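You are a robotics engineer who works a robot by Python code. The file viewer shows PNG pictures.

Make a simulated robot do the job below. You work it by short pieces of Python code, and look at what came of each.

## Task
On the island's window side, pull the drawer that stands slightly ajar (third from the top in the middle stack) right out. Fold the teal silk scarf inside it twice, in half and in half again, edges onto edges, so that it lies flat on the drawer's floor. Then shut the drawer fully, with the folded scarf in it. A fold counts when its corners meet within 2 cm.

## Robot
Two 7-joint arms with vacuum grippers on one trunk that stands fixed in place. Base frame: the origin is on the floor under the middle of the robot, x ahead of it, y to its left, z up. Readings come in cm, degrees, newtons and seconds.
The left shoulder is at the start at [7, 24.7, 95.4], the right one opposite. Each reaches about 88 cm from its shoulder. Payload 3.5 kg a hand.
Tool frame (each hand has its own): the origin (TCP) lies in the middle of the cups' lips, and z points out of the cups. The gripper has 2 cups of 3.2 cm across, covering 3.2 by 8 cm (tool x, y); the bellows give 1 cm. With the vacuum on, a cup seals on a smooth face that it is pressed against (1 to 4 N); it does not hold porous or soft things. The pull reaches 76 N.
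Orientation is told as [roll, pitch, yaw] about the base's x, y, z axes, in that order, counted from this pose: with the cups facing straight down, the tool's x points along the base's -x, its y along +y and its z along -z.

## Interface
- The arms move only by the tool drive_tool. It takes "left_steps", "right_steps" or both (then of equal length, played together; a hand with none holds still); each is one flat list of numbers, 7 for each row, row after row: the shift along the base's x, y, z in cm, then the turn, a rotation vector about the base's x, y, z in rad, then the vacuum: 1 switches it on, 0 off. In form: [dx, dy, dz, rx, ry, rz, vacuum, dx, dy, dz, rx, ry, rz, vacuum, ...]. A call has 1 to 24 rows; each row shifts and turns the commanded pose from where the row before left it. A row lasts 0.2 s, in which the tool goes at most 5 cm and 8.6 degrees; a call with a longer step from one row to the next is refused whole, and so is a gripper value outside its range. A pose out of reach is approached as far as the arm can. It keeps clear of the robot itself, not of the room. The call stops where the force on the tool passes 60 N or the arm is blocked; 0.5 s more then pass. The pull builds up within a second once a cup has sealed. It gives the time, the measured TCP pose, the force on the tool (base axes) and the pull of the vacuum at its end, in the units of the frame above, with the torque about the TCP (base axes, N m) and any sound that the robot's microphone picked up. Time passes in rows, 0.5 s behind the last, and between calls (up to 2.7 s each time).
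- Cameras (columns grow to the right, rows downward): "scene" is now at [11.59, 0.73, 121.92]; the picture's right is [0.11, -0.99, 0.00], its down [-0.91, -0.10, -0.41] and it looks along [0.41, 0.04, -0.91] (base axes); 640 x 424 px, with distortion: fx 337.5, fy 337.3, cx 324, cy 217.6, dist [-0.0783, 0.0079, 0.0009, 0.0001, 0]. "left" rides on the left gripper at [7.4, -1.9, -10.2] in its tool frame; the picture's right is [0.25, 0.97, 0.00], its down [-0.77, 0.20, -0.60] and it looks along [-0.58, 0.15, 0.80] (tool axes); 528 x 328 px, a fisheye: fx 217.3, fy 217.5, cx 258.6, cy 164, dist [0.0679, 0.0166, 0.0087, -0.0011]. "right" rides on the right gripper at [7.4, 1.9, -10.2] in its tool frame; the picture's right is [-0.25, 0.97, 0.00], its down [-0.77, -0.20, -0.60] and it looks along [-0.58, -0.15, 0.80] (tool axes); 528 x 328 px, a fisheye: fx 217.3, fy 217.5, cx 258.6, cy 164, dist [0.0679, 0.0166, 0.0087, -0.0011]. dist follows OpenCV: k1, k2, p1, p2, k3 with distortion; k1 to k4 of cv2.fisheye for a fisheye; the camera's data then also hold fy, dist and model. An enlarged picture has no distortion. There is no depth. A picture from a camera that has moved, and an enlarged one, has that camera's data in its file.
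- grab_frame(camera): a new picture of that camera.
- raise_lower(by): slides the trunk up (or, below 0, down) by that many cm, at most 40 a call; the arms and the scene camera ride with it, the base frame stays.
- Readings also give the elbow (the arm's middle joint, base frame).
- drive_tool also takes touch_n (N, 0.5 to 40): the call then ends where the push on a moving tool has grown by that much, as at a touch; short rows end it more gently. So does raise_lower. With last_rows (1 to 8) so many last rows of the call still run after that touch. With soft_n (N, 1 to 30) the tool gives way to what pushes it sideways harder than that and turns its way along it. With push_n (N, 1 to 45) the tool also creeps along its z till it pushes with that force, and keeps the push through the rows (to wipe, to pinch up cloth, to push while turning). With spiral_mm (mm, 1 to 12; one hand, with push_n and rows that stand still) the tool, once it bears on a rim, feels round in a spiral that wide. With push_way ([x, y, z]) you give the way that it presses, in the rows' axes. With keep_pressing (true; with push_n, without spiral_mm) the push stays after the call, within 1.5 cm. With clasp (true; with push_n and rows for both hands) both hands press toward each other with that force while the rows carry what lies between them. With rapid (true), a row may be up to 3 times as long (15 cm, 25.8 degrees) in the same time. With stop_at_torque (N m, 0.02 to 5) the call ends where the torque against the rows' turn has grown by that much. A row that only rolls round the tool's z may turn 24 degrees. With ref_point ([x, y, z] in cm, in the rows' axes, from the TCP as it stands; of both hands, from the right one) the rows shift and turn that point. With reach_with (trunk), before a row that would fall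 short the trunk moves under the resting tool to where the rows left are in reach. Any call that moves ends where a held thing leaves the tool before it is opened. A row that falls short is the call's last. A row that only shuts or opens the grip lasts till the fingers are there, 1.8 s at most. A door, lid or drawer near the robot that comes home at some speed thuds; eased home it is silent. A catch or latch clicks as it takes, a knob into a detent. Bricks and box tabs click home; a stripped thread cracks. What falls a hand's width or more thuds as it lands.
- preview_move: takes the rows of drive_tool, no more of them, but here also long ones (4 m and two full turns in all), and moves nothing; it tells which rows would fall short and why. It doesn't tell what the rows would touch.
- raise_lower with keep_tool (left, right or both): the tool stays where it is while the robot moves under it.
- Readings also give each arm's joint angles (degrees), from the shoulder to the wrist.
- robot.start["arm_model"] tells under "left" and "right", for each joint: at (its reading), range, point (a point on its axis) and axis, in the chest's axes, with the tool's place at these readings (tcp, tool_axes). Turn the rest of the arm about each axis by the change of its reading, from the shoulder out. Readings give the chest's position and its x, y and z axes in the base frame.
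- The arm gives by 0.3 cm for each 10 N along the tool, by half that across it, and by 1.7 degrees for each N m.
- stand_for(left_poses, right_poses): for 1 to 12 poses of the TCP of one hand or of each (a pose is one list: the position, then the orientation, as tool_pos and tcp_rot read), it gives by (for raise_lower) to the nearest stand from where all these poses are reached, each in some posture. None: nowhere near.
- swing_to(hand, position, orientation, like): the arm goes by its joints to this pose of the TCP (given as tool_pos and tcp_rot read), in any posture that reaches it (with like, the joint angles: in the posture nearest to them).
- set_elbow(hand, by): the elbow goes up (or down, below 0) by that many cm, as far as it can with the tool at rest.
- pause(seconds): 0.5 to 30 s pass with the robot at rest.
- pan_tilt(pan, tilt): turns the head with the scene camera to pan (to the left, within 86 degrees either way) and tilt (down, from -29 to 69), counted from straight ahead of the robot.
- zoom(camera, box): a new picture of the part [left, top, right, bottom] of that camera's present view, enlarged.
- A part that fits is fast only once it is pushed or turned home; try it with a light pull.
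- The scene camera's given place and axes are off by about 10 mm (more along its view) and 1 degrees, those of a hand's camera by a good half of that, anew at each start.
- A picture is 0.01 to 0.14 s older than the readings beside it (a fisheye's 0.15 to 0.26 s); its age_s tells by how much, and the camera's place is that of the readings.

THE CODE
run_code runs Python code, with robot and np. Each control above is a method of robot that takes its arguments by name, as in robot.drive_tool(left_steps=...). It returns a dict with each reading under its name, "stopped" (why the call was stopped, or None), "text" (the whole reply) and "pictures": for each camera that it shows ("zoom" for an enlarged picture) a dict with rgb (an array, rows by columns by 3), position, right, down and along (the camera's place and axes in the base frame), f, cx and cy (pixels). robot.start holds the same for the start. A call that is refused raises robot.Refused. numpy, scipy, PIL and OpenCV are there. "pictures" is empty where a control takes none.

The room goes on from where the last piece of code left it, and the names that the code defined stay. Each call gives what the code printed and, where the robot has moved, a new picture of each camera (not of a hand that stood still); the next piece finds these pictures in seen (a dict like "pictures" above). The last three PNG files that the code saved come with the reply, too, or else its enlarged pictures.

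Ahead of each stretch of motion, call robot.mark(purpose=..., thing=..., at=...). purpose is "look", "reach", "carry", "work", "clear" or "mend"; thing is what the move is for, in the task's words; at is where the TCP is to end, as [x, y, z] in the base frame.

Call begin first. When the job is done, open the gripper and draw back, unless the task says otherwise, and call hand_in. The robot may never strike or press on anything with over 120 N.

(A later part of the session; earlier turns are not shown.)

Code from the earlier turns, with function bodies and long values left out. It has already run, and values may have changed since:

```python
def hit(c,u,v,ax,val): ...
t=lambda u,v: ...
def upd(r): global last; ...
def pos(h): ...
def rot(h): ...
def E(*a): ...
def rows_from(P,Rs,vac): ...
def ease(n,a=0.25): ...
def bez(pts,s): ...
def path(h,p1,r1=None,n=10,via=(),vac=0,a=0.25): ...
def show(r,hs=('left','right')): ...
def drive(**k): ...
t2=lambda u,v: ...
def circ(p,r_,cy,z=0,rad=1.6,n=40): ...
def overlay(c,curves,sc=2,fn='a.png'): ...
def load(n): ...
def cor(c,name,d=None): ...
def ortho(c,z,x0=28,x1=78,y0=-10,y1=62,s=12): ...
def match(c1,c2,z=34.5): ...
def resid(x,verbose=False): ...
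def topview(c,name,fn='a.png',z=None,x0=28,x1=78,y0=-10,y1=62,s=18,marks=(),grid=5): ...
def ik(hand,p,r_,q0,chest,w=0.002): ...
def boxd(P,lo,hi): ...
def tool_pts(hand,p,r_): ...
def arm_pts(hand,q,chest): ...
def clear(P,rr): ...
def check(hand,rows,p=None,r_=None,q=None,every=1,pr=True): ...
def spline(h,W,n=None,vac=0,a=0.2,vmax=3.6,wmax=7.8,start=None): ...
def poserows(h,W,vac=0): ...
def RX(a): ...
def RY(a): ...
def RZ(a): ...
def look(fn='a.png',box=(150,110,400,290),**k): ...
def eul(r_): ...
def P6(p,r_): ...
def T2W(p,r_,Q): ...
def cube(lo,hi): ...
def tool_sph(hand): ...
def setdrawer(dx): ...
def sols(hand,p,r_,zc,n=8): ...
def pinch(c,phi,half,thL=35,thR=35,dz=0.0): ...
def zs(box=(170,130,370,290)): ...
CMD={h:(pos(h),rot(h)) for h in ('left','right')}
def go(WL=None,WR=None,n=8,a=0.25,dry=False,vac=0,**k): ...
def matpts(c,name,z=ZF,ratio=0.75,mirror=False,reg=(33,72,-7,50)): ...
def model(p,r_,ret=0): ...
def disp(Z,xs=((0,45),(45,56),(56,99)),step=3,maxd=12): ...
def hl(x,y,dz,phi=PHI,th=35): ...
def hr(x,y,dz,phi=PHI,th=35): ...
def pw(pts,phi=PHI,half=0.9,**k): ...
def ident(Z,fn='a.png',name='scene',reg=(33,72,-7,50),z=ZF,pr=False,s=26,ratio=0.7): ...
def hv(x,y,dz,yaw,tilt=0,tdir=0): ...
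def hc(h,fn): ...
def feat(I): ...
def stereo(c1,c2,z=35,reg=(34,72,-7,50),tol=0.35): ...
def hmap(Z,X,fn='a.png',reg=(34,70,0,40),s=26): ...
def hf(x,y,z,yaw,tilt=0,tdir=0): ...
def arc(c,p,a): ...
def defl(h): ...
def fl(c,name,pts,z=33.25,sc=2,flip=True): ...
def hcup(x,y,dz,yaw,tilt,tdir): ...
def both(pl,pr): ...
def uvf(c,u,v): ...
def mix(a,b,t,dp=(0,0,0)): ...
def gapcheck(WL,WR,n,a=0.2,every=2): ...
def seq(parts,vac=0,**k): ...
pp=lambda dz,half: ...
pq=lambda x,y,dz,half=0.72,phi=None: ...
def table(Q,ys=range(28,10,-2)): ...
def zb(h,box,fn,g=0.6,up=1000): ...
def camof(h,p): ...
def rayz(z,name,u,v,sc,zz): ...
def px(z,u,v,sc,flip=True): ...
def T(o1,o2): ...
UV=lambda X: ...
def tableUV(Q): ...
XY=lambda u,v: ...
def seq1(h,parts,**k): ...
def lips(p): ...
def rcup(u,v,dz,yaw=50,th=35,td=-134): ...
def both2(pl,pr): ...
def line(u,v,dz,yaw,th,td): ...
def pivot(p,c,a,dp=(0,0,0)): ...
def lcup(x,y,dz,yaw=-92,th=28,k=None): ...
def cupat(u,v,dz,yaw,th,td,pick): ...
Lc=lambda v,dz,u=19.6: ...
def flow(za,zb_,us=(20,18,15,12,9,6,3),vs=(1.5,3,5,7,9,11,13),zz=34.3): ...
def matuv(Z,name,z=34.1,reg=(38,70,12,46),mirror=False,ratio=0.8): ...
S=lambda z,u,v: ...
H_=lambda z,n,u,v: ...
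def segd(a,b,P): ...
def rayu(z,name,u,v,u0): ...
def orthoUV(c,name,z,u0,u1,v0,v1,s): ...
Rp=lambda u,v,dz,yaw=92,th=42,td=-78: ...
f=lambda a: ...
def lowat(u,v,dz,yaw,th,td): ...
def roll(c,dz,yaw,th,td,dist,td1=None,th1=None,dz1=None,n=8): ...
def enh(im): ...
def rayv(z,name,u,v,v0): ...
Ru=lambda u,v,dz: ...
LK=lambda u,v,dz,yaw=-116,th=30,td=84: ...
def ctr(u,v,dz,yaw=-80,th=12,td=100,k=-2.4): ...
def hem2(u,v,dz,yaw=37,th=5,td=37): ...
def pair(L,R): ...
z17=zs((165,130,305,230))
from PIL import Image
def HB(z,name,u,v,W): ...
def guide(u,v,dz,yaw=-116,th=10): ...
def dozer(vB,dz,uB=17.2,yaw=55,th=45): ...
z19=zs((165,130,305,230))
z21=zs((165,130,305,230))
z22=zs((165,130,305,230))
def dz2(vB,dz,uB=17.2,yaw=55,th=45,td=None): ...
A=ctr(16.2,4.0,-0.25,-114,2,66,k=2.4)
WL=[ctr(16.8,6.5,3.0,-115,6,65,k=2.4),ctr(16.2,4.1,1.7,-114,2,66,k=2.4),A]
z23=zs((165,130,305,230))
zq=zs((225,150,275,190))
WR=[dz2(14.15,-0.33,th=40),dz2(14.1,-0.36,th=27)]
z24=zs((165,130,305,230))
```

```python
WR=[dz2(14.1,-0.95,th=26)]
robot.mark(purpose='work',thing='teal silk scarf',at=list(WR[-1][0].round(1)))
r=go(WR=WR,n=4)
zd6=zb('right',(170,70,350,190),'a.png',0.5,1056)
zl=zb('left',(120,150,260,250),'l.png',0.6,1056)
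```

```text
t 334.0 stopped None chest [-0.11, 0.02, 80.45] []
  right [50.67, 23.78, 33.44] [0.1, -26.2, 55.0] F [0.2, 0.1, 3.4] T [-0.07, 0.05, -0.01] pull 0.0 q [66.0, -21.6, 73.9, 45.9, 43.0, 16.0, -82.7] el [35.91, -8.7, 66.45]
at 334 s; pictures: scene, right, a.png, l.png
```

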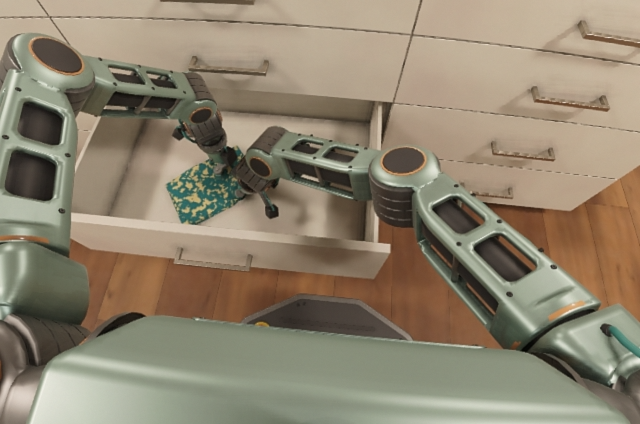

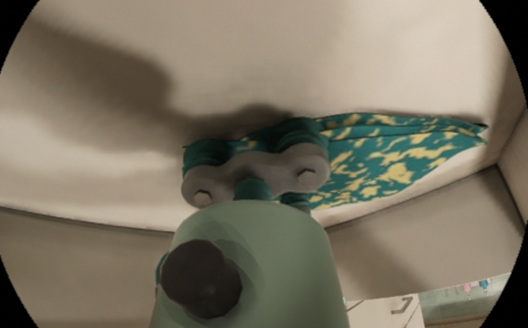

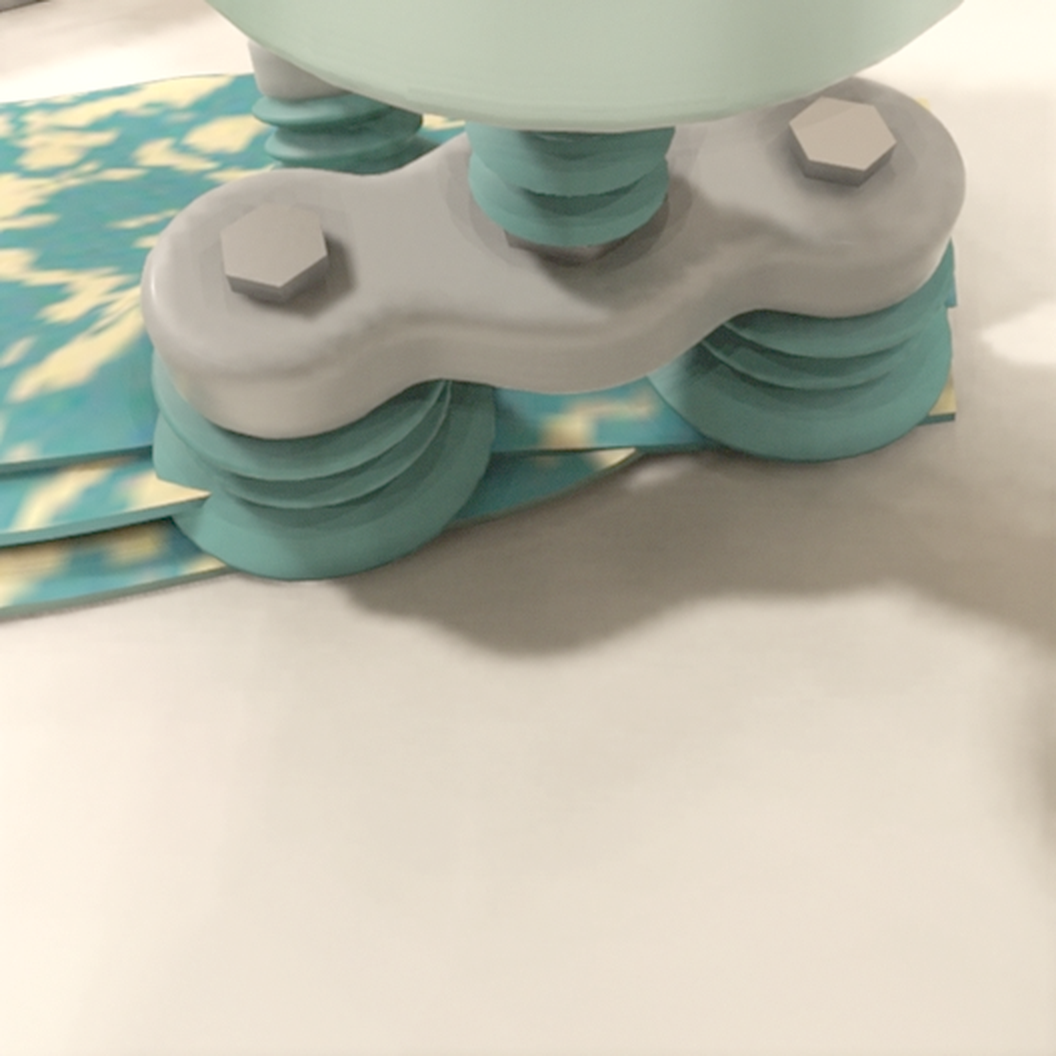

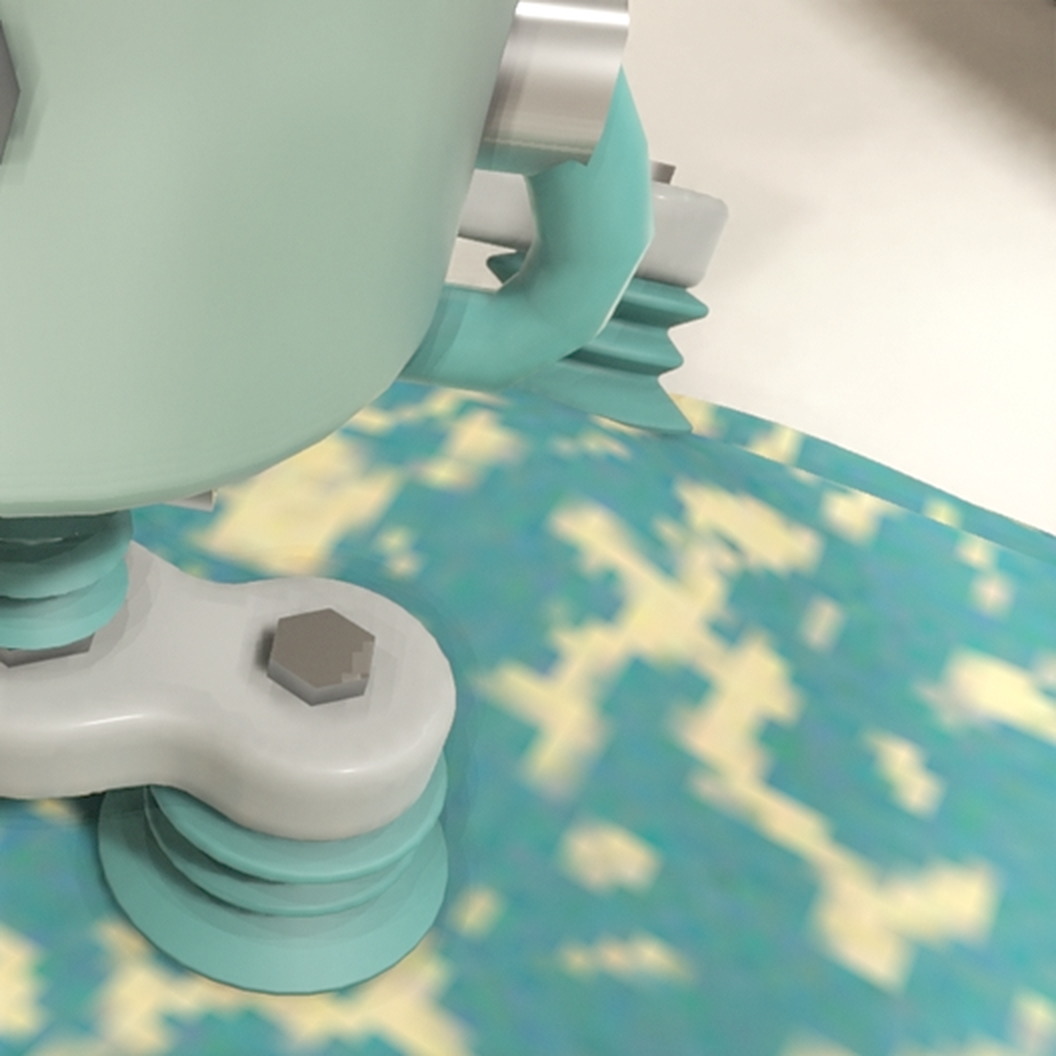

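```python
C_,rr_=tool_sph('right'); print(np.c_[C_,rr_].round(1))
for vB,dz in ((13.7,-1.1),(13.2,-1.25)):
    pair(CMD['left'],dz2(vB,dz,uB=17.2-0.19*(14.1-vB),th=27))
print(robot.stand_for(right_poses=[[51,24,33.4,0,0,55]]))
```

```text
[[  0.    2.4  -1.2   1.4]
 [  0.   -2.4  -1.2   1.4]
 [  0.    0.   -2.    1.2]
 [  0.    0.   -4.5   1. ]
 [  0.    0.   -8.    2.4]
 [  0.    0.  -10.5   2.9]
 [  0.    0.  -12.5   3.5]
 [  0.    0.  -16.    3.6]
 [  0.    0.  -19.    4.4]
 [  7.9   2.  -11.    2.2]
 [  5.    1.3 -12.    1.3]
 [ -3.6   0.   -7.8   2.2]
 [  0.   -3.   -7.    1. ]]
gap 0.8 (11, 11) L (3.2, 'h2', 13) [  91.   27.   39.   75.   39.  -14. -150.] 0.0 R (6.0, 'front', 9) [ 66. -22.  73.  44.  42.  15. -84.] 0.0
gap 0.3 (11, 11) L (3.2, 'h2', 13) [  91.   27.   39.   75.   39.  -14. -150.] 0.0 R (6.2, 'front', 8) [ 63. -23.  79.  40.  43.  18. -90.] 0.0
{'stopped': None, 'text': 'by: None', 'by': None, 'pictures': {}}
at 334 s; pictures: scene
```

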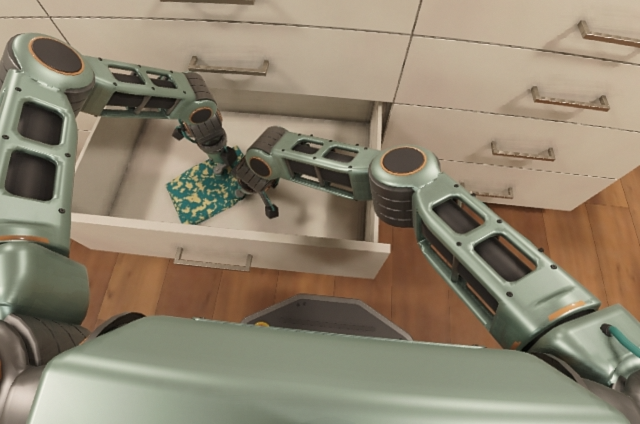

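```python
WR=[dz2(13.2,-1.25,uB=17.03,th=27)]
robot.mark(purpose='work',thing='teal silk scarf',at=list(WR[-1][0].round(1)))
r=go(WR=WR,n=4,touch_n=12)
zd7=zb('right',(170,70,350,190),'a.png',0.5,1056)
zl=zb('left',(120,150,260,250),'l.png',0.6,1056)
z25=zs((165,130,305,230)); Image.fromarray(z25['rgb']).save('s.png')
```

```text
t 334.5 stopped None chest [-0.12, 0.02, 80.45] []
  right [50.81, 23.8, 33.4] [0.1, -26.2, 55.0] F [-0.4, 0.4, 3.2] T [-0.05, 0.03, -0.03] pull 0.1 q [66.0, -21.8, 73.8, 45.3, 42.9, 15.7, -83.0] el [35.81, -8.8, 66.65]
at 335 s; pictures: scene, a.png, l.png, s.png
```

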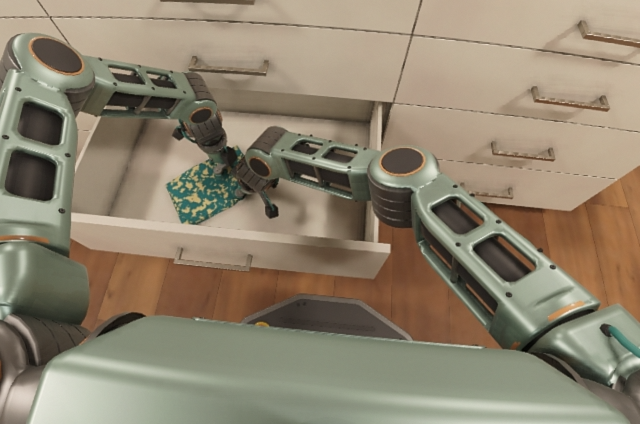

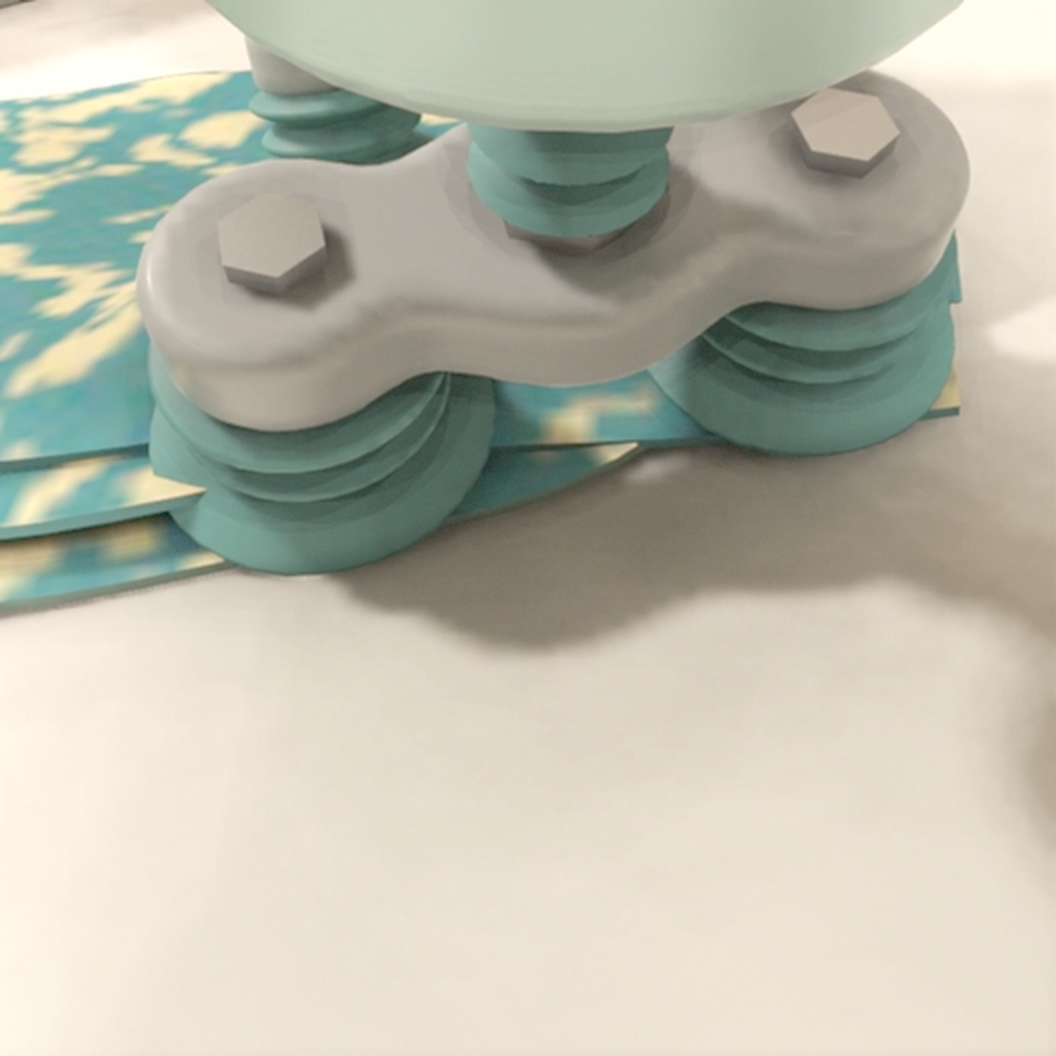

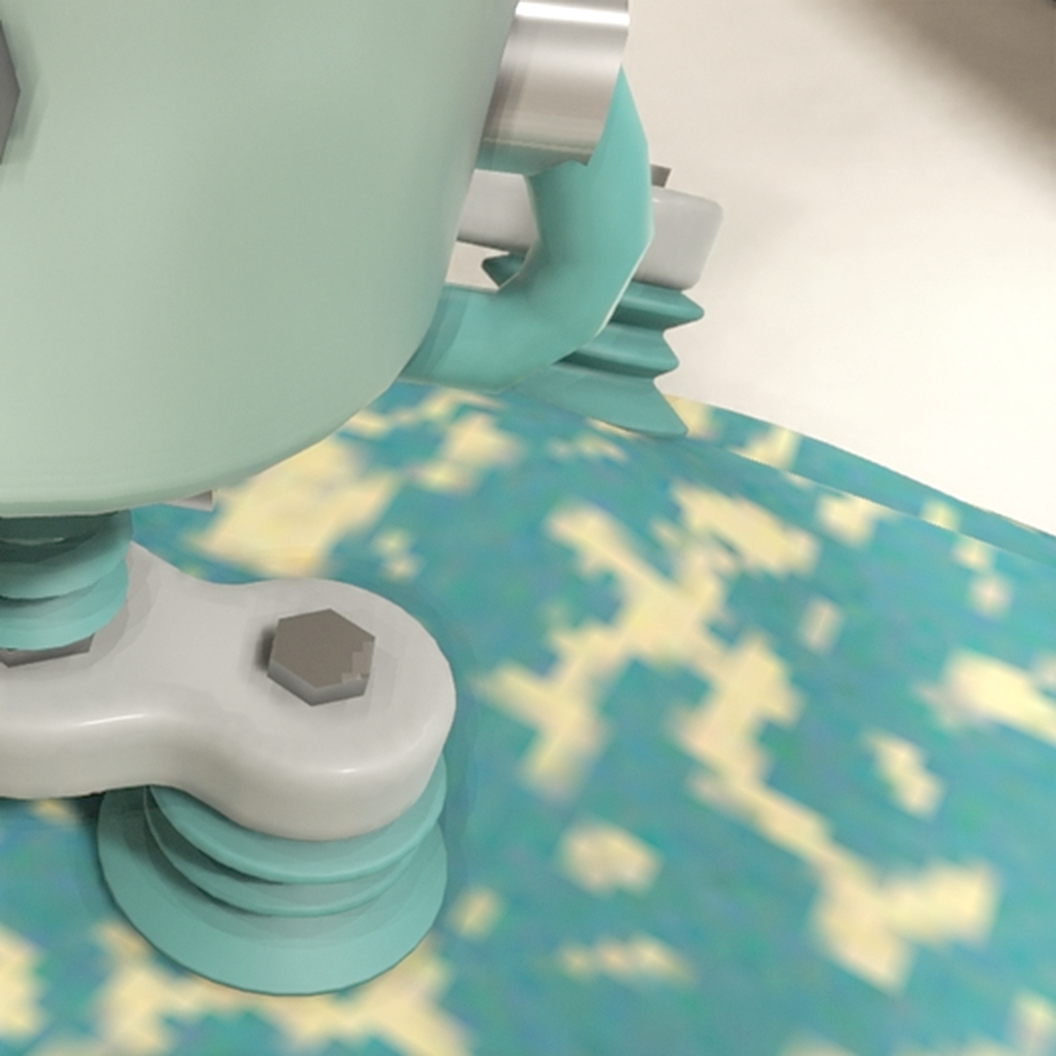

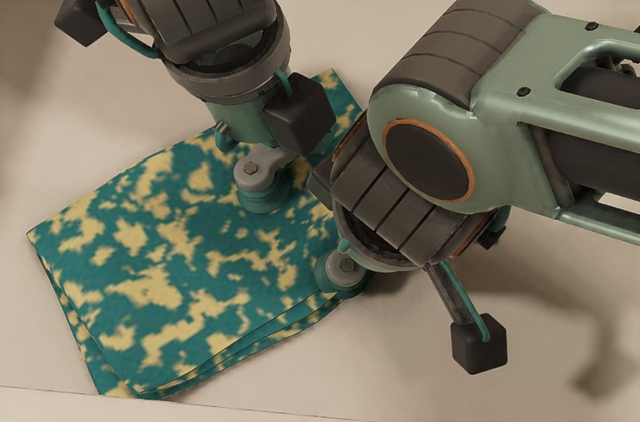

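```python
print(r['text']); print(r['stopped']); print(CMD['right'][0],pos('right'))
```

```text
time_s: 334.5
left_tool_pos: [56.13, 29.95, 33.42]
left_tcp_rot: [0.2, -2.1, -114.0]
left_force: [-0.3, -0.9, 1.2]
left_ft_torque: [-0.01, 0.05, -0.01]
left_pull: 0.0
left_joint angles: [90.6, 27.1, 39.2, 75.9, 39.3, -13.2, -149.9]
left_elbow: [39.67, 39.2, 78.45]
right_tool_pos: [50.81, 23.8, 33.4]
right_tcp_rot: [0.1, -26.2, 55.0]
right_force: [-0.4, 0.4, 3.2]
right_ft_torque: [-0.05, 0.03, -0.03]
right_pull: 0.1
right_joint angles: [66.0, -21.8, 73.8, 45.3, 42.9, 15.7, -83.0]
right_elbow: [35.81, -8.8, 66.65]
right hand out of reach, approached as far as the arm can: row 2 (row 2: the arm would meet the robot's body; short by 0.4 cm and 0.0 degrees)
right joints allow a turn about the tool's z of: [60.0, 0.0]
trunk travel left (down, up): [-30.0, 54.0]
chest position: [-0.12, 0.02, 80.45]
chest axes: [[1.0, 0.0001, 0.0004], [-0.0001, 1.0, 0.0001], [-0.0004, -0.0001, 1.0]]
head pan, tilt: [6.2, 65.6]
None
[51.39 24.66 32.88] [50.81 23.8  33.4 ]
at 335 s; pictures: none, as the robot has not moved
```

```python
CMD['right']=(pos('right')+np.array([0.15,0.08,-0.18]),dz2(14.1,-0.95,th=26)[1])
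WL=[ctr(16.2,3.7,0.9,-114,3,66,k=2.4),ctr(16.2,3.0,2.8,-104,8,86,k=2.4)]
gapcheck(WL,[CMD['right']],5,a=0.25,every=1)
```

```text
1 [56.5 30.2 33.9] [51.  23.9 33.2] gap 1.2 (2.9, 'h2', 14) (5.9, 'front', 9) err 0.0 0.0
2 [56.7 30.3 35.1] [51.  23.9 33.2] gap 1.7 (2.5, 'h2', 15) (5.9, 'front', 9) err 0.0 0.0
3 [56.9 30.3 35.9] [51.  23.9 33.2] gap 2.3 (2.3, 'h2', 15) (5.9, 'front', 9) err 0.0 0.0
4 [57.  30.4 36.4] [51.  23.9 33.2] gap 2.9 (2.3, 'h2', 16) (5.9, 'front', 9) err 0.0 0.0
5 [57.  30.4 36.5] [51.  23.9 33.2] gap 3.0 (2.3, 'h2', 16) (5.9, 'front', 9) err 0.0 0.0
every row is in reach
at 335 s; pictures: scene
```

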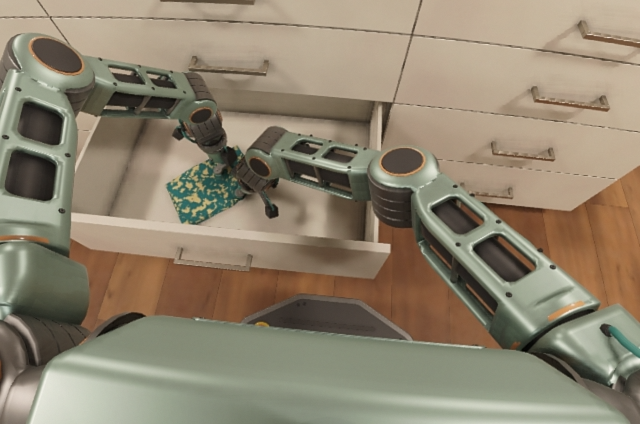

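```python
def LP(u,v,dz,yaw=-112,th=13,td=150): return ctr(u,v,dz,yaw,th,td)
for a in [(17.3,8.9,2.6),(17.3,7.4,0.4),(17.0,4.0,0.4),(13.5,6.5,0.4)]:
    p=LP(*a); print(a,[np.round(UV(l),1) for l in lips(p)],end=' '); pair(p,CMD['right'])
WL=[ctr(16.2,3.9,1.0,-114,2,66,k=2.4),LP(13.6,5.3,3.0,-113,6,140),LP(16.4,6.8,3.4),LP(17.3,8.6,3.2)]
gapcheck(WL,[CMD['right']],9,a=0.25,every=1)
```

```text
(17.3, 8.9, 2.6) [array([20.1,  7.4,  3.8]), array([15.8,  9.3,  2.7])] gap 0.8 (12, 11) L (5.0, 'h2', 16) [  94.   30.   44.   88.   35.    1. -143.] 0.0 R (5.9, 'front', 9) [ 66. -22.  74.  45.  43.  15. -83.] 0.0
(17.3, 7.4, 0.4) [array([20.1,  5.9,  1.6]), array([15.8,  7.8,  0.5])] gap 1.1 (11, 11) L (4.5, 'h2', 14) [  91.   29.   44.   82.   33.   -1. -145.] 0.0 R (5.9, 'front', 9) [ 66. -22.  74.  45.  43.  15. -83.] 0.0
(17.0, 4.0, 0.4) [array([19.8,  2.5,  1.6]), array([15.5,  4.4,  0.5])] gap 3.4 (11, 11) L (2.6, 'h2', 14) [  90.   29.   43.   76.   32.   -6. -149.] 0.0 R (5.9, 'front', 9) [ 66. -22.  74.  45.  43.  15. -83.] 0.0
(13.5, 6.5, 0.4) [array([16.3,  5. ,  1.6]), array([12. ,  6.9,  0.5])] gap -0.3 (11, 11) L (6.3, 'h2', 15) [  92.   34.   42.   86.   31.    1. -148.] 0.0 R (5.9, 'front', 9) [ 66. -22.  74.  45.  43.  15. -83.] 0.0
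1 [56.4 30.1 33.5] [51.  23.9 33.2] gap 1.0 (3.2, 'h2', 14) (5.9, 'front', 9) err 0.0 0.0
2 [56.5 30.1 34.5] [51.  23.9 33.2] gap 1.1 (3.0, 'h2', 14) (5.9, 'front', 9) err 0.0 0.0
3 [57.1 29.8 35.7] [51.  23.9 33.2] gap 1.5 (2.7, 'h2', 15) (5.9, 'front', 9) err 0.0 0.0
4 [58.  29.2 36.7] [51.  23.9 33.2] gap 2.0 (2.8, 'h2', 16) (5.9, 'front', 9) err 0.0 0.0
5 [58.5 28.2 37.3] [51.  23.9 33.2] gap 2.0 (3.3, 'h2', 16) (5.9, 'front', 9) err 0.0 0.0
6 [58.8 26.8 37.6] [51.  23.9 33.2] gap 1.9 (3.9, 'h2', 16) (5.9, 'front', 9) err 0.0 0.0
7 [58.8 25.4 37.7] [51.  23.9 33.2] gap 1.8 (4.1, 'h2', 16) (5.9, 'front', 9) err 0.0 0.0
8 [58.4 24.5 37.6] [51.  23.9 33.2] gap 1.6 (4.5, 'h2', 16) (5.9, 'front', 9) err 0.0 0.0
9 [58.2 24.2 37.5] [51.  23.9 33.2] gap 1.3 (4.7, 'h2', 16) (5.9, 'front', 9) err 0.0 0.0
every row is in reach
at 335 s; pictures: scene
```

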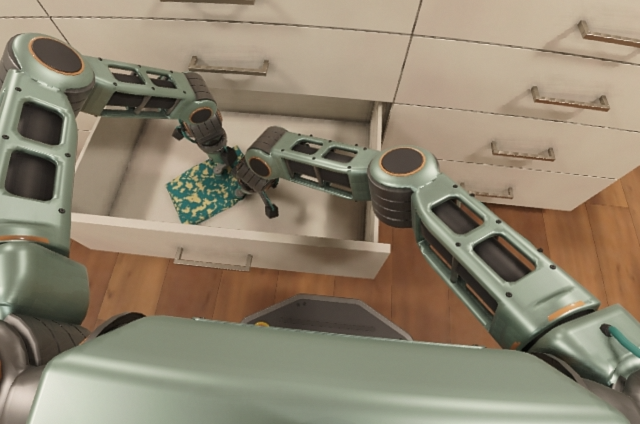

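```python
WL=[ctr(16.2,3.9,1.0,-114,2,66,k=2.4),LP(13.4,5.3,3.2,-113,6,140),LP(16.4,6.6,3.7),LP(17.3,8.4,3.5)]
robot.mark(purpose='work',thing='teal silk scarf',at=list(WL[-1][0].round(1)))
r=go(WL=WL,n=9)
z26=zs((165,130,305,230)); Image.fromarray(z26['rgb']).save('s.png')
flow(z25,z26)
zd8=zb('right',(170,70,350,190),'a.png',0.5,1056)
zl=zb('left',(140,40,380,220),'l.png',0.6,1056)
```

```text
t 336.8 stopped None chest [-0.01, -0.04, 80.26] []
  left [58.35, 24.41, 37.64] [12.9, -1.8, -112.2] F [0.0, 0.3, -0.4] T [-0.01, 0.03, -0.04] pull 0.1 q [95.1, 30.0, 44.1, 88.0, 35.5, 0.5, -143.1] el [38.98, 40.74, 81.03]
u\v (1.5, 3, 5, 7, 9, 11, 13)
20   9.8,-0.9    4.3,-0.4?   4.3,-1.7?  -2.0, 1.1?  -0.0,-0.1?   0.1, 0.1   -0.0,-0.1 
18   5.4, 0.3?   5.0,-0.6?   5.2,-1.5?  -0.0,-0.1   -0.0,-0.0   -0.0,-0.1    0.0,-0.1 
15   4.8, 1.1   22.0,10.0    4.7,-2.5    2.1,-15.9   -0.0,-0.0   -0.0,-0.0   -0.0,-0.0 
12   5.3, 0.6    4.5, 0.8?   3.5, 0.4?  21.2,-4.1?  -0.0,-0.3   -0.0, 0.0   -0.0,-0.0 
9  -0.2,-0.5   -0.1,-0.5   -0.1,-0.4   -0.1,-0.4   -0.0,-0.2   -0.0,-0.1   -0.0,-0.0 
6  -0.2,-0.4   -0.2,-0.3   -0.1,-0.2   -0.1,-0.2   -0.0,-0.2    0.0,-0.1    0.0,-0.1 
3  -0.2,-0.2   -0.2,-0.2   -0.1,-0.1   -0.1,-0.1   -0.0,-0.1    0.0,-0.1    0.0,-0.1
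at 337 s; pictures: scene, left, s.png, a.png, l.png
```

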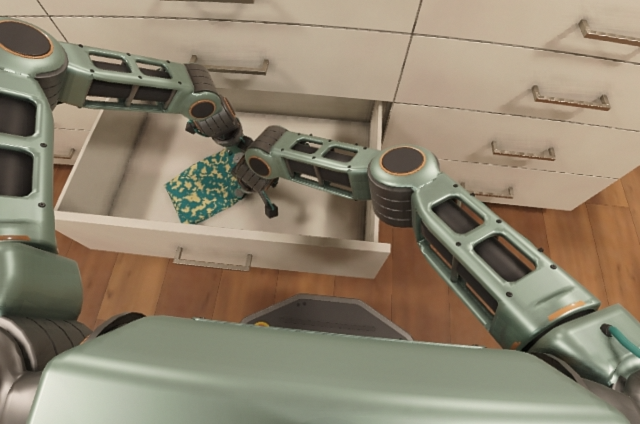

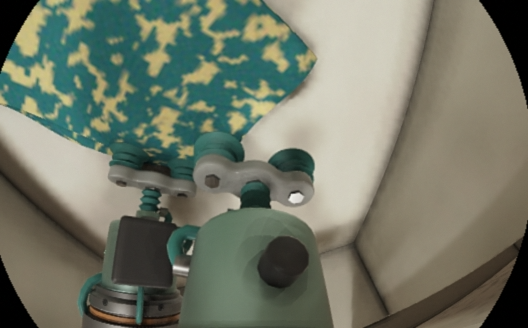

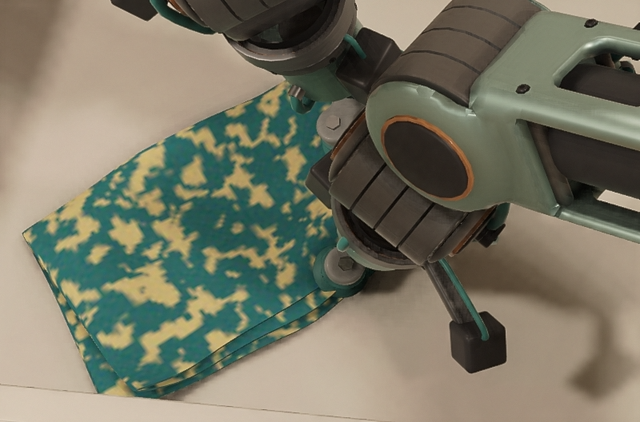

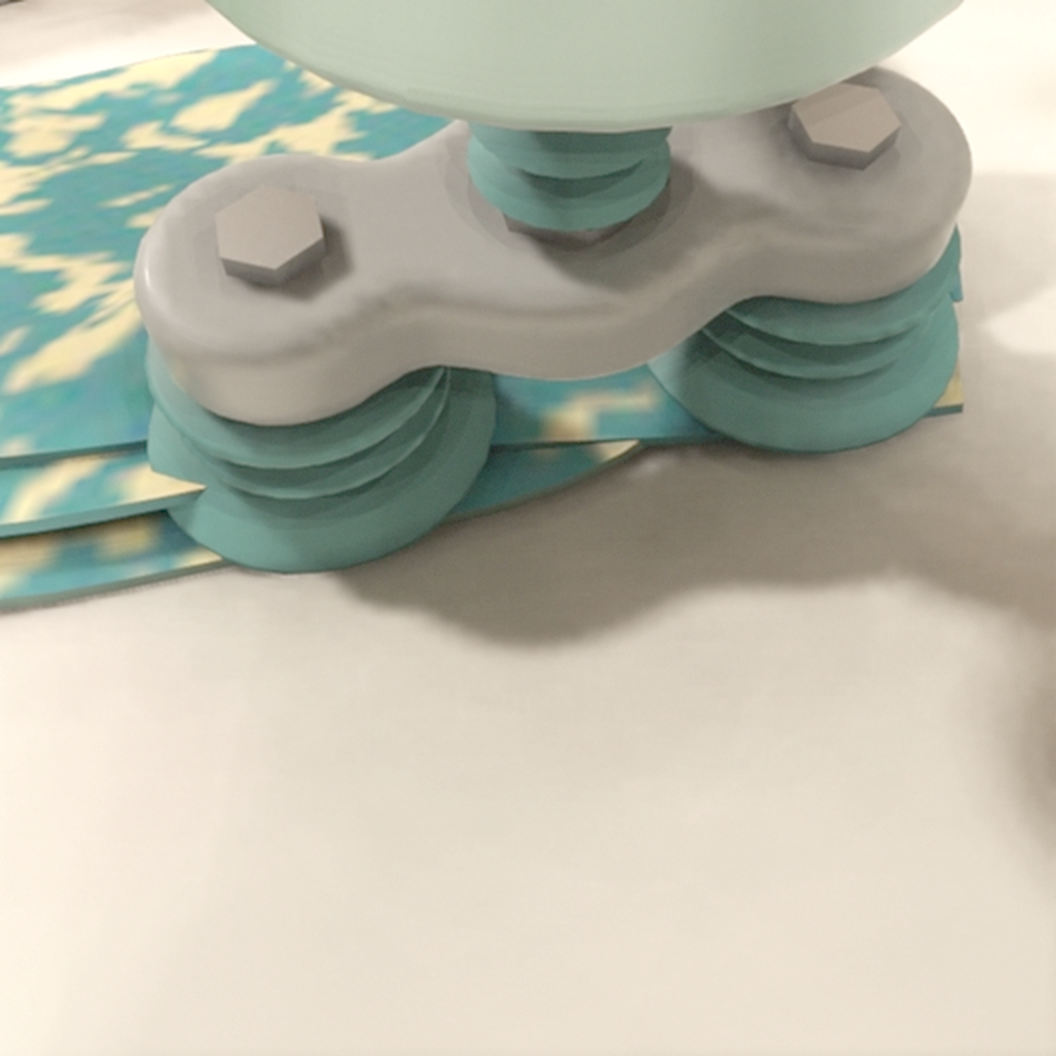

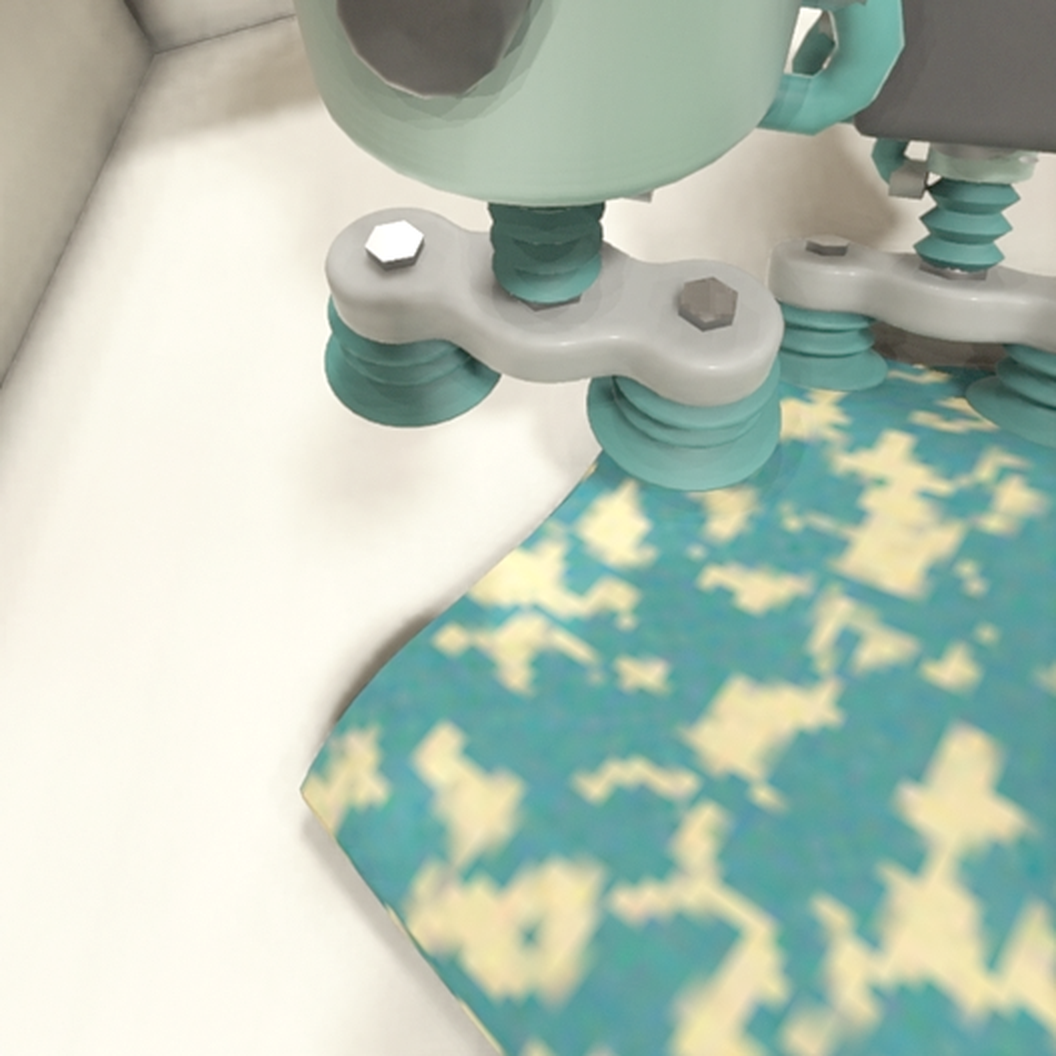

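```python
for nm,z,p in (('z17',z17,(327,69)),('z19',z19,(342,70)),('z21',z21,(339,67)),('z23',z23,(333,66)),('z25',z25,(333,68))):
    print(nm,np.round(UV(hit(cor(z,'scene'),p[0],p[1],2,34.3)),1))
sc=1056/zl['rgb'].shape[1]
for zz in (33.8,34.3,34.8): print('G',np.round(UV(rayz(zl,'left',302,790,sc,zz)),1))
```

```text
z17 [19.4  1.2  1. ]
z19 [20.1  1.9  1. ]
z21 [20.1  1.6  1. ]
z23 [19.8  1.3  1. ]
z25 [19.8  1.3  1. ]
G [20.1  0.5  0.5]
G [19.8  0.5  1. ]
G [19.5  0.6  1.5]
at 337 s; pictures: none, as the robot has not moved
```

```python
fl=robot.grab_frame(camera='left')['pictures']['left']
zl3=robot.zoom(camera='left',box=[60,0,330,180])['pictures']['zoom']
Q=stereo(cor(z26,'scene'),cor(zl3,'left'),z=34.5); print(len(Q)); tableUV(Q)
Image.fromarray(zl3['rgb'][::-1,::-1]).resize((1056,1056),Image.LANCZOS).save('l.png')
```

```text
1375
u\v     1     3     5     7     9    11    13    15
 23     .     .     .     .     .     .     .     .
 21     .     .     .     .     .     .     .     .
 19     .     .     .     .     .     .     .     .
 17     .     .     .     .     .     .     .     .
 15   1.3   1.4   1.1     .     .     .     .     .
 13   1.4   1.3   1.0   0.9   0.8   1.4     .     .
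 11   1.3   1.1   0.9   0.8   0.9   1.4   1.5     .
  9   1.1   0.9   0.8   0.8   0.8   0.9   0.9   0.7
  7     .   0.8   0.7   0.7   0.8   0.9   0.9   0.9
  5     .     .     .   0.8   0.7     .   0.9     .
  3     .     .     .     .     .     .     .     .
  1     .     .     .     .     .     .     .     .
at 337 s; pictures: l.png
```

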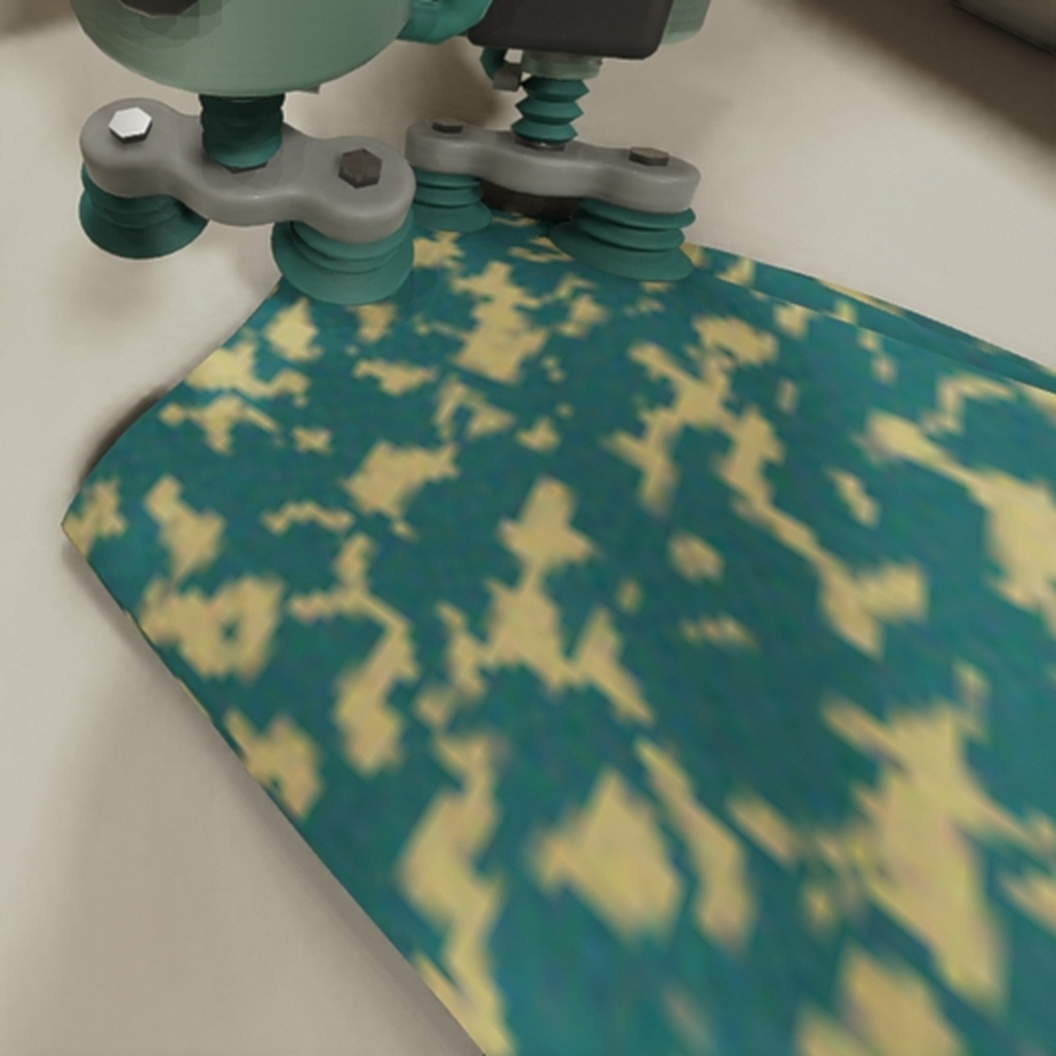

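```python
SK=lambda v,dz,u=17.7: LP(u,v,dz,-112,9,-178)
for a in [(8.9,1.6),(8.6,0.45),(4.2,0.45)]:
    p=SK(*a); print(a,[np.round(UV(l),1) for l in lips(p)],end=' '); pair(p,CMD['right'])
WL=[SK(8.8,1.8),SK(8.6,0.9),SK(7.9,0.45),SK(6.4,0.45)]
gapcheck(WL,[CMD['right']],8,a=0.25,every=1)
```

```text
(8.9, 1.6) [array([21. ,  8.2,  2.4]), array([16.7, 10.1,  1.7])] gap 0.6 (12, 11) L (4.1, 'h2', 15) [  93.   23.   43.   83.   41.    0. -140.] 0.0 R (5.9, 'front', 9) [ 66. -22.  74.  45.  43.  15. -83.] 0.0
(8.6, 0.45) [array([21. ,  7.9,  1.2]), array([16.7,  9.8,  0.6])] gap 0.9 (12, 11) L (4.1, 'h2', 14) [  91.   23.   43.   81.   40.    0. -141.] 0.0 R (5.9, 'front', 9) [ 66. -22.  74.  45.  43.  15. -83.] 0.0
(4.2, 0.45) [array([21. ,  3.5,  1.2]), array([16.7,  5.4,  0.6])] gap 3.9 (11, 11) L (1.3, 'h2', 14) [  90.   23.   41.   72.   38.   -6. -146.] 0.0 R (5.9, 'front', 9) [ 66. -22.  74.  45.  43.  15. -83.] 0.0
1 [58.4 24.3 37.7] [51.  23.9 33.2] gap 1.5 (4.4, 'h2', 16) (5.9, 'front', 9) err 0.0 0.0
2 [58.4 24.  37.3] [51.  23.9 33.2] gap 1.2 (4.2, 'h2', 16) (5.9, 'front', 9) err 0.0 0.0
3 [58.4 23.8 36.6] [51.  23.9 33.2] gap 0.9 (4.0, 'h2', 16) (5.9, 'front', 9) err 0.0 0.0
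4 [58.4 23.8 35.8] [51.  23.9 33.2] gap 0.7 (4.0, 'h2', 15) (5.9, 'front', 9) err 0.0 0.0
5 [58.6 24.  34.8] [51.  23.9 33.2] gap 0.9 (4.0, 'h2', 14) (5.9, 'front', 9) err 0.0 0.0
6 [59.3 24.7 34.4] [51.  23.9 33.2] gap 1.9 (3.4, 'h2', 14) (5.9, 'front', 9) err 0.0 0.0
7 [59.9 25.2 34.4] [51.  23.9 33.2] gap 2.4 (2.9, 'h2', 14) (5.9, 'front', 9) err 0.0 0.0
8 [60.1 25.4 34.4] [51.  23.9 33.2] gap 2.5 (2.7, 'h2', 14) (5.9, 'front', 9) err 0.0 0.0
every row is in reach
at 337 s; pictures: scene
```

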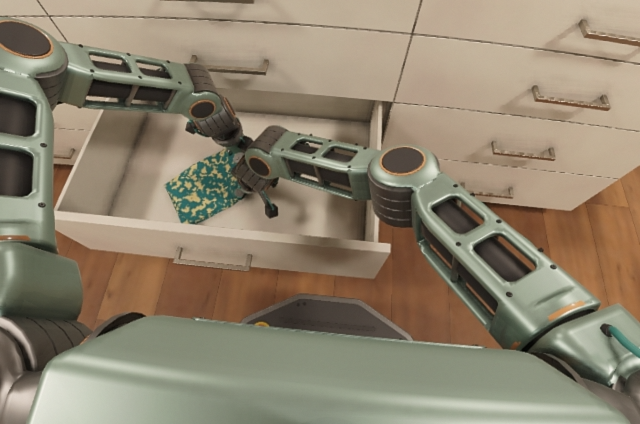

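```python
WL=[SK(8.8,1.9),SK(8.7,1.05),SK(8.2,0.6),SK(7.1,0.58)]
robot.mark(purpose='work',thing='teal silk scarf',at=list(WL[-1][0].round(1)))
r=go(WL=WL,n=8)
z27=zs((165,130,305,230)); Image.fromarray(z27['rgb']).save('s.png')
flow(z26,z27)
zd9=zb('right',(170,70,350,190),'a.png',0.5,1056)
zl=zb('left',(110,50,380,230),'l.png',0.6,1056)
```

```text
t 338.7 stopped None chest [-0.11, 0.01, 80.6] []
  left [59.39, 24.95, 34.55] [8.3, 3.5, -111.9] F [-0.5, -0.1, 0.4] T [0.03, 0.03, 0.01] pull 0.0 q [90.3, 23.3, 43.5, 77.9, 39.7, -1.1, -143.5] el [40.46, 36.72, 78.51]
u\v (1.5, 3, 5, 7, 9, 11, 13)
20  -0.1,-2.0?  -0.2,-2.4?  -0.0, 0.1   -0.1, 0.1    0.3, 0.3   -0.1, 0.1   -0.1, 0.1 
18   0.6,-1.0?   0.7, 1.1   -0.1, 0.1?  -0.0, 0.1   -0.1, 0.1   -0.1, 0.1   -0.1, 0.1 
15  -0.1,-0.3   -0.1,-0.4   -0.0,-0.3   -0.0, 0.0    0.0, 0.0   -0.0, 0.0   -0.0, 0.0 
12  -0.1,-0.1   -0.1,-0.2   -0.0,-0.2   -0.0,-0.1    0.0,-0.1    0.1,-0.1    0.0, 0.0 
9  -0.1, 0.0   -0.1,-0.0   -0.0,-0.1    0.0,-0.1    0.0,-0.1    0.0,-0.1    0.0,-0.1 
6  -0.0,-0.0   -0.0,-0.0   -0.0,-0.1    0.0,-0.1    0.0,-0.1    0.0,-0.1    0.0,-0.1 
3  -0.0,-0.0   -0.0,-0.1   -0.0,-0.1    0.0,-0.0    0.0,-0.0    0.0,-0.0    0.0,-0.0
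at 339 s; pictures: scene, left, s.png, a.png, l.png
```

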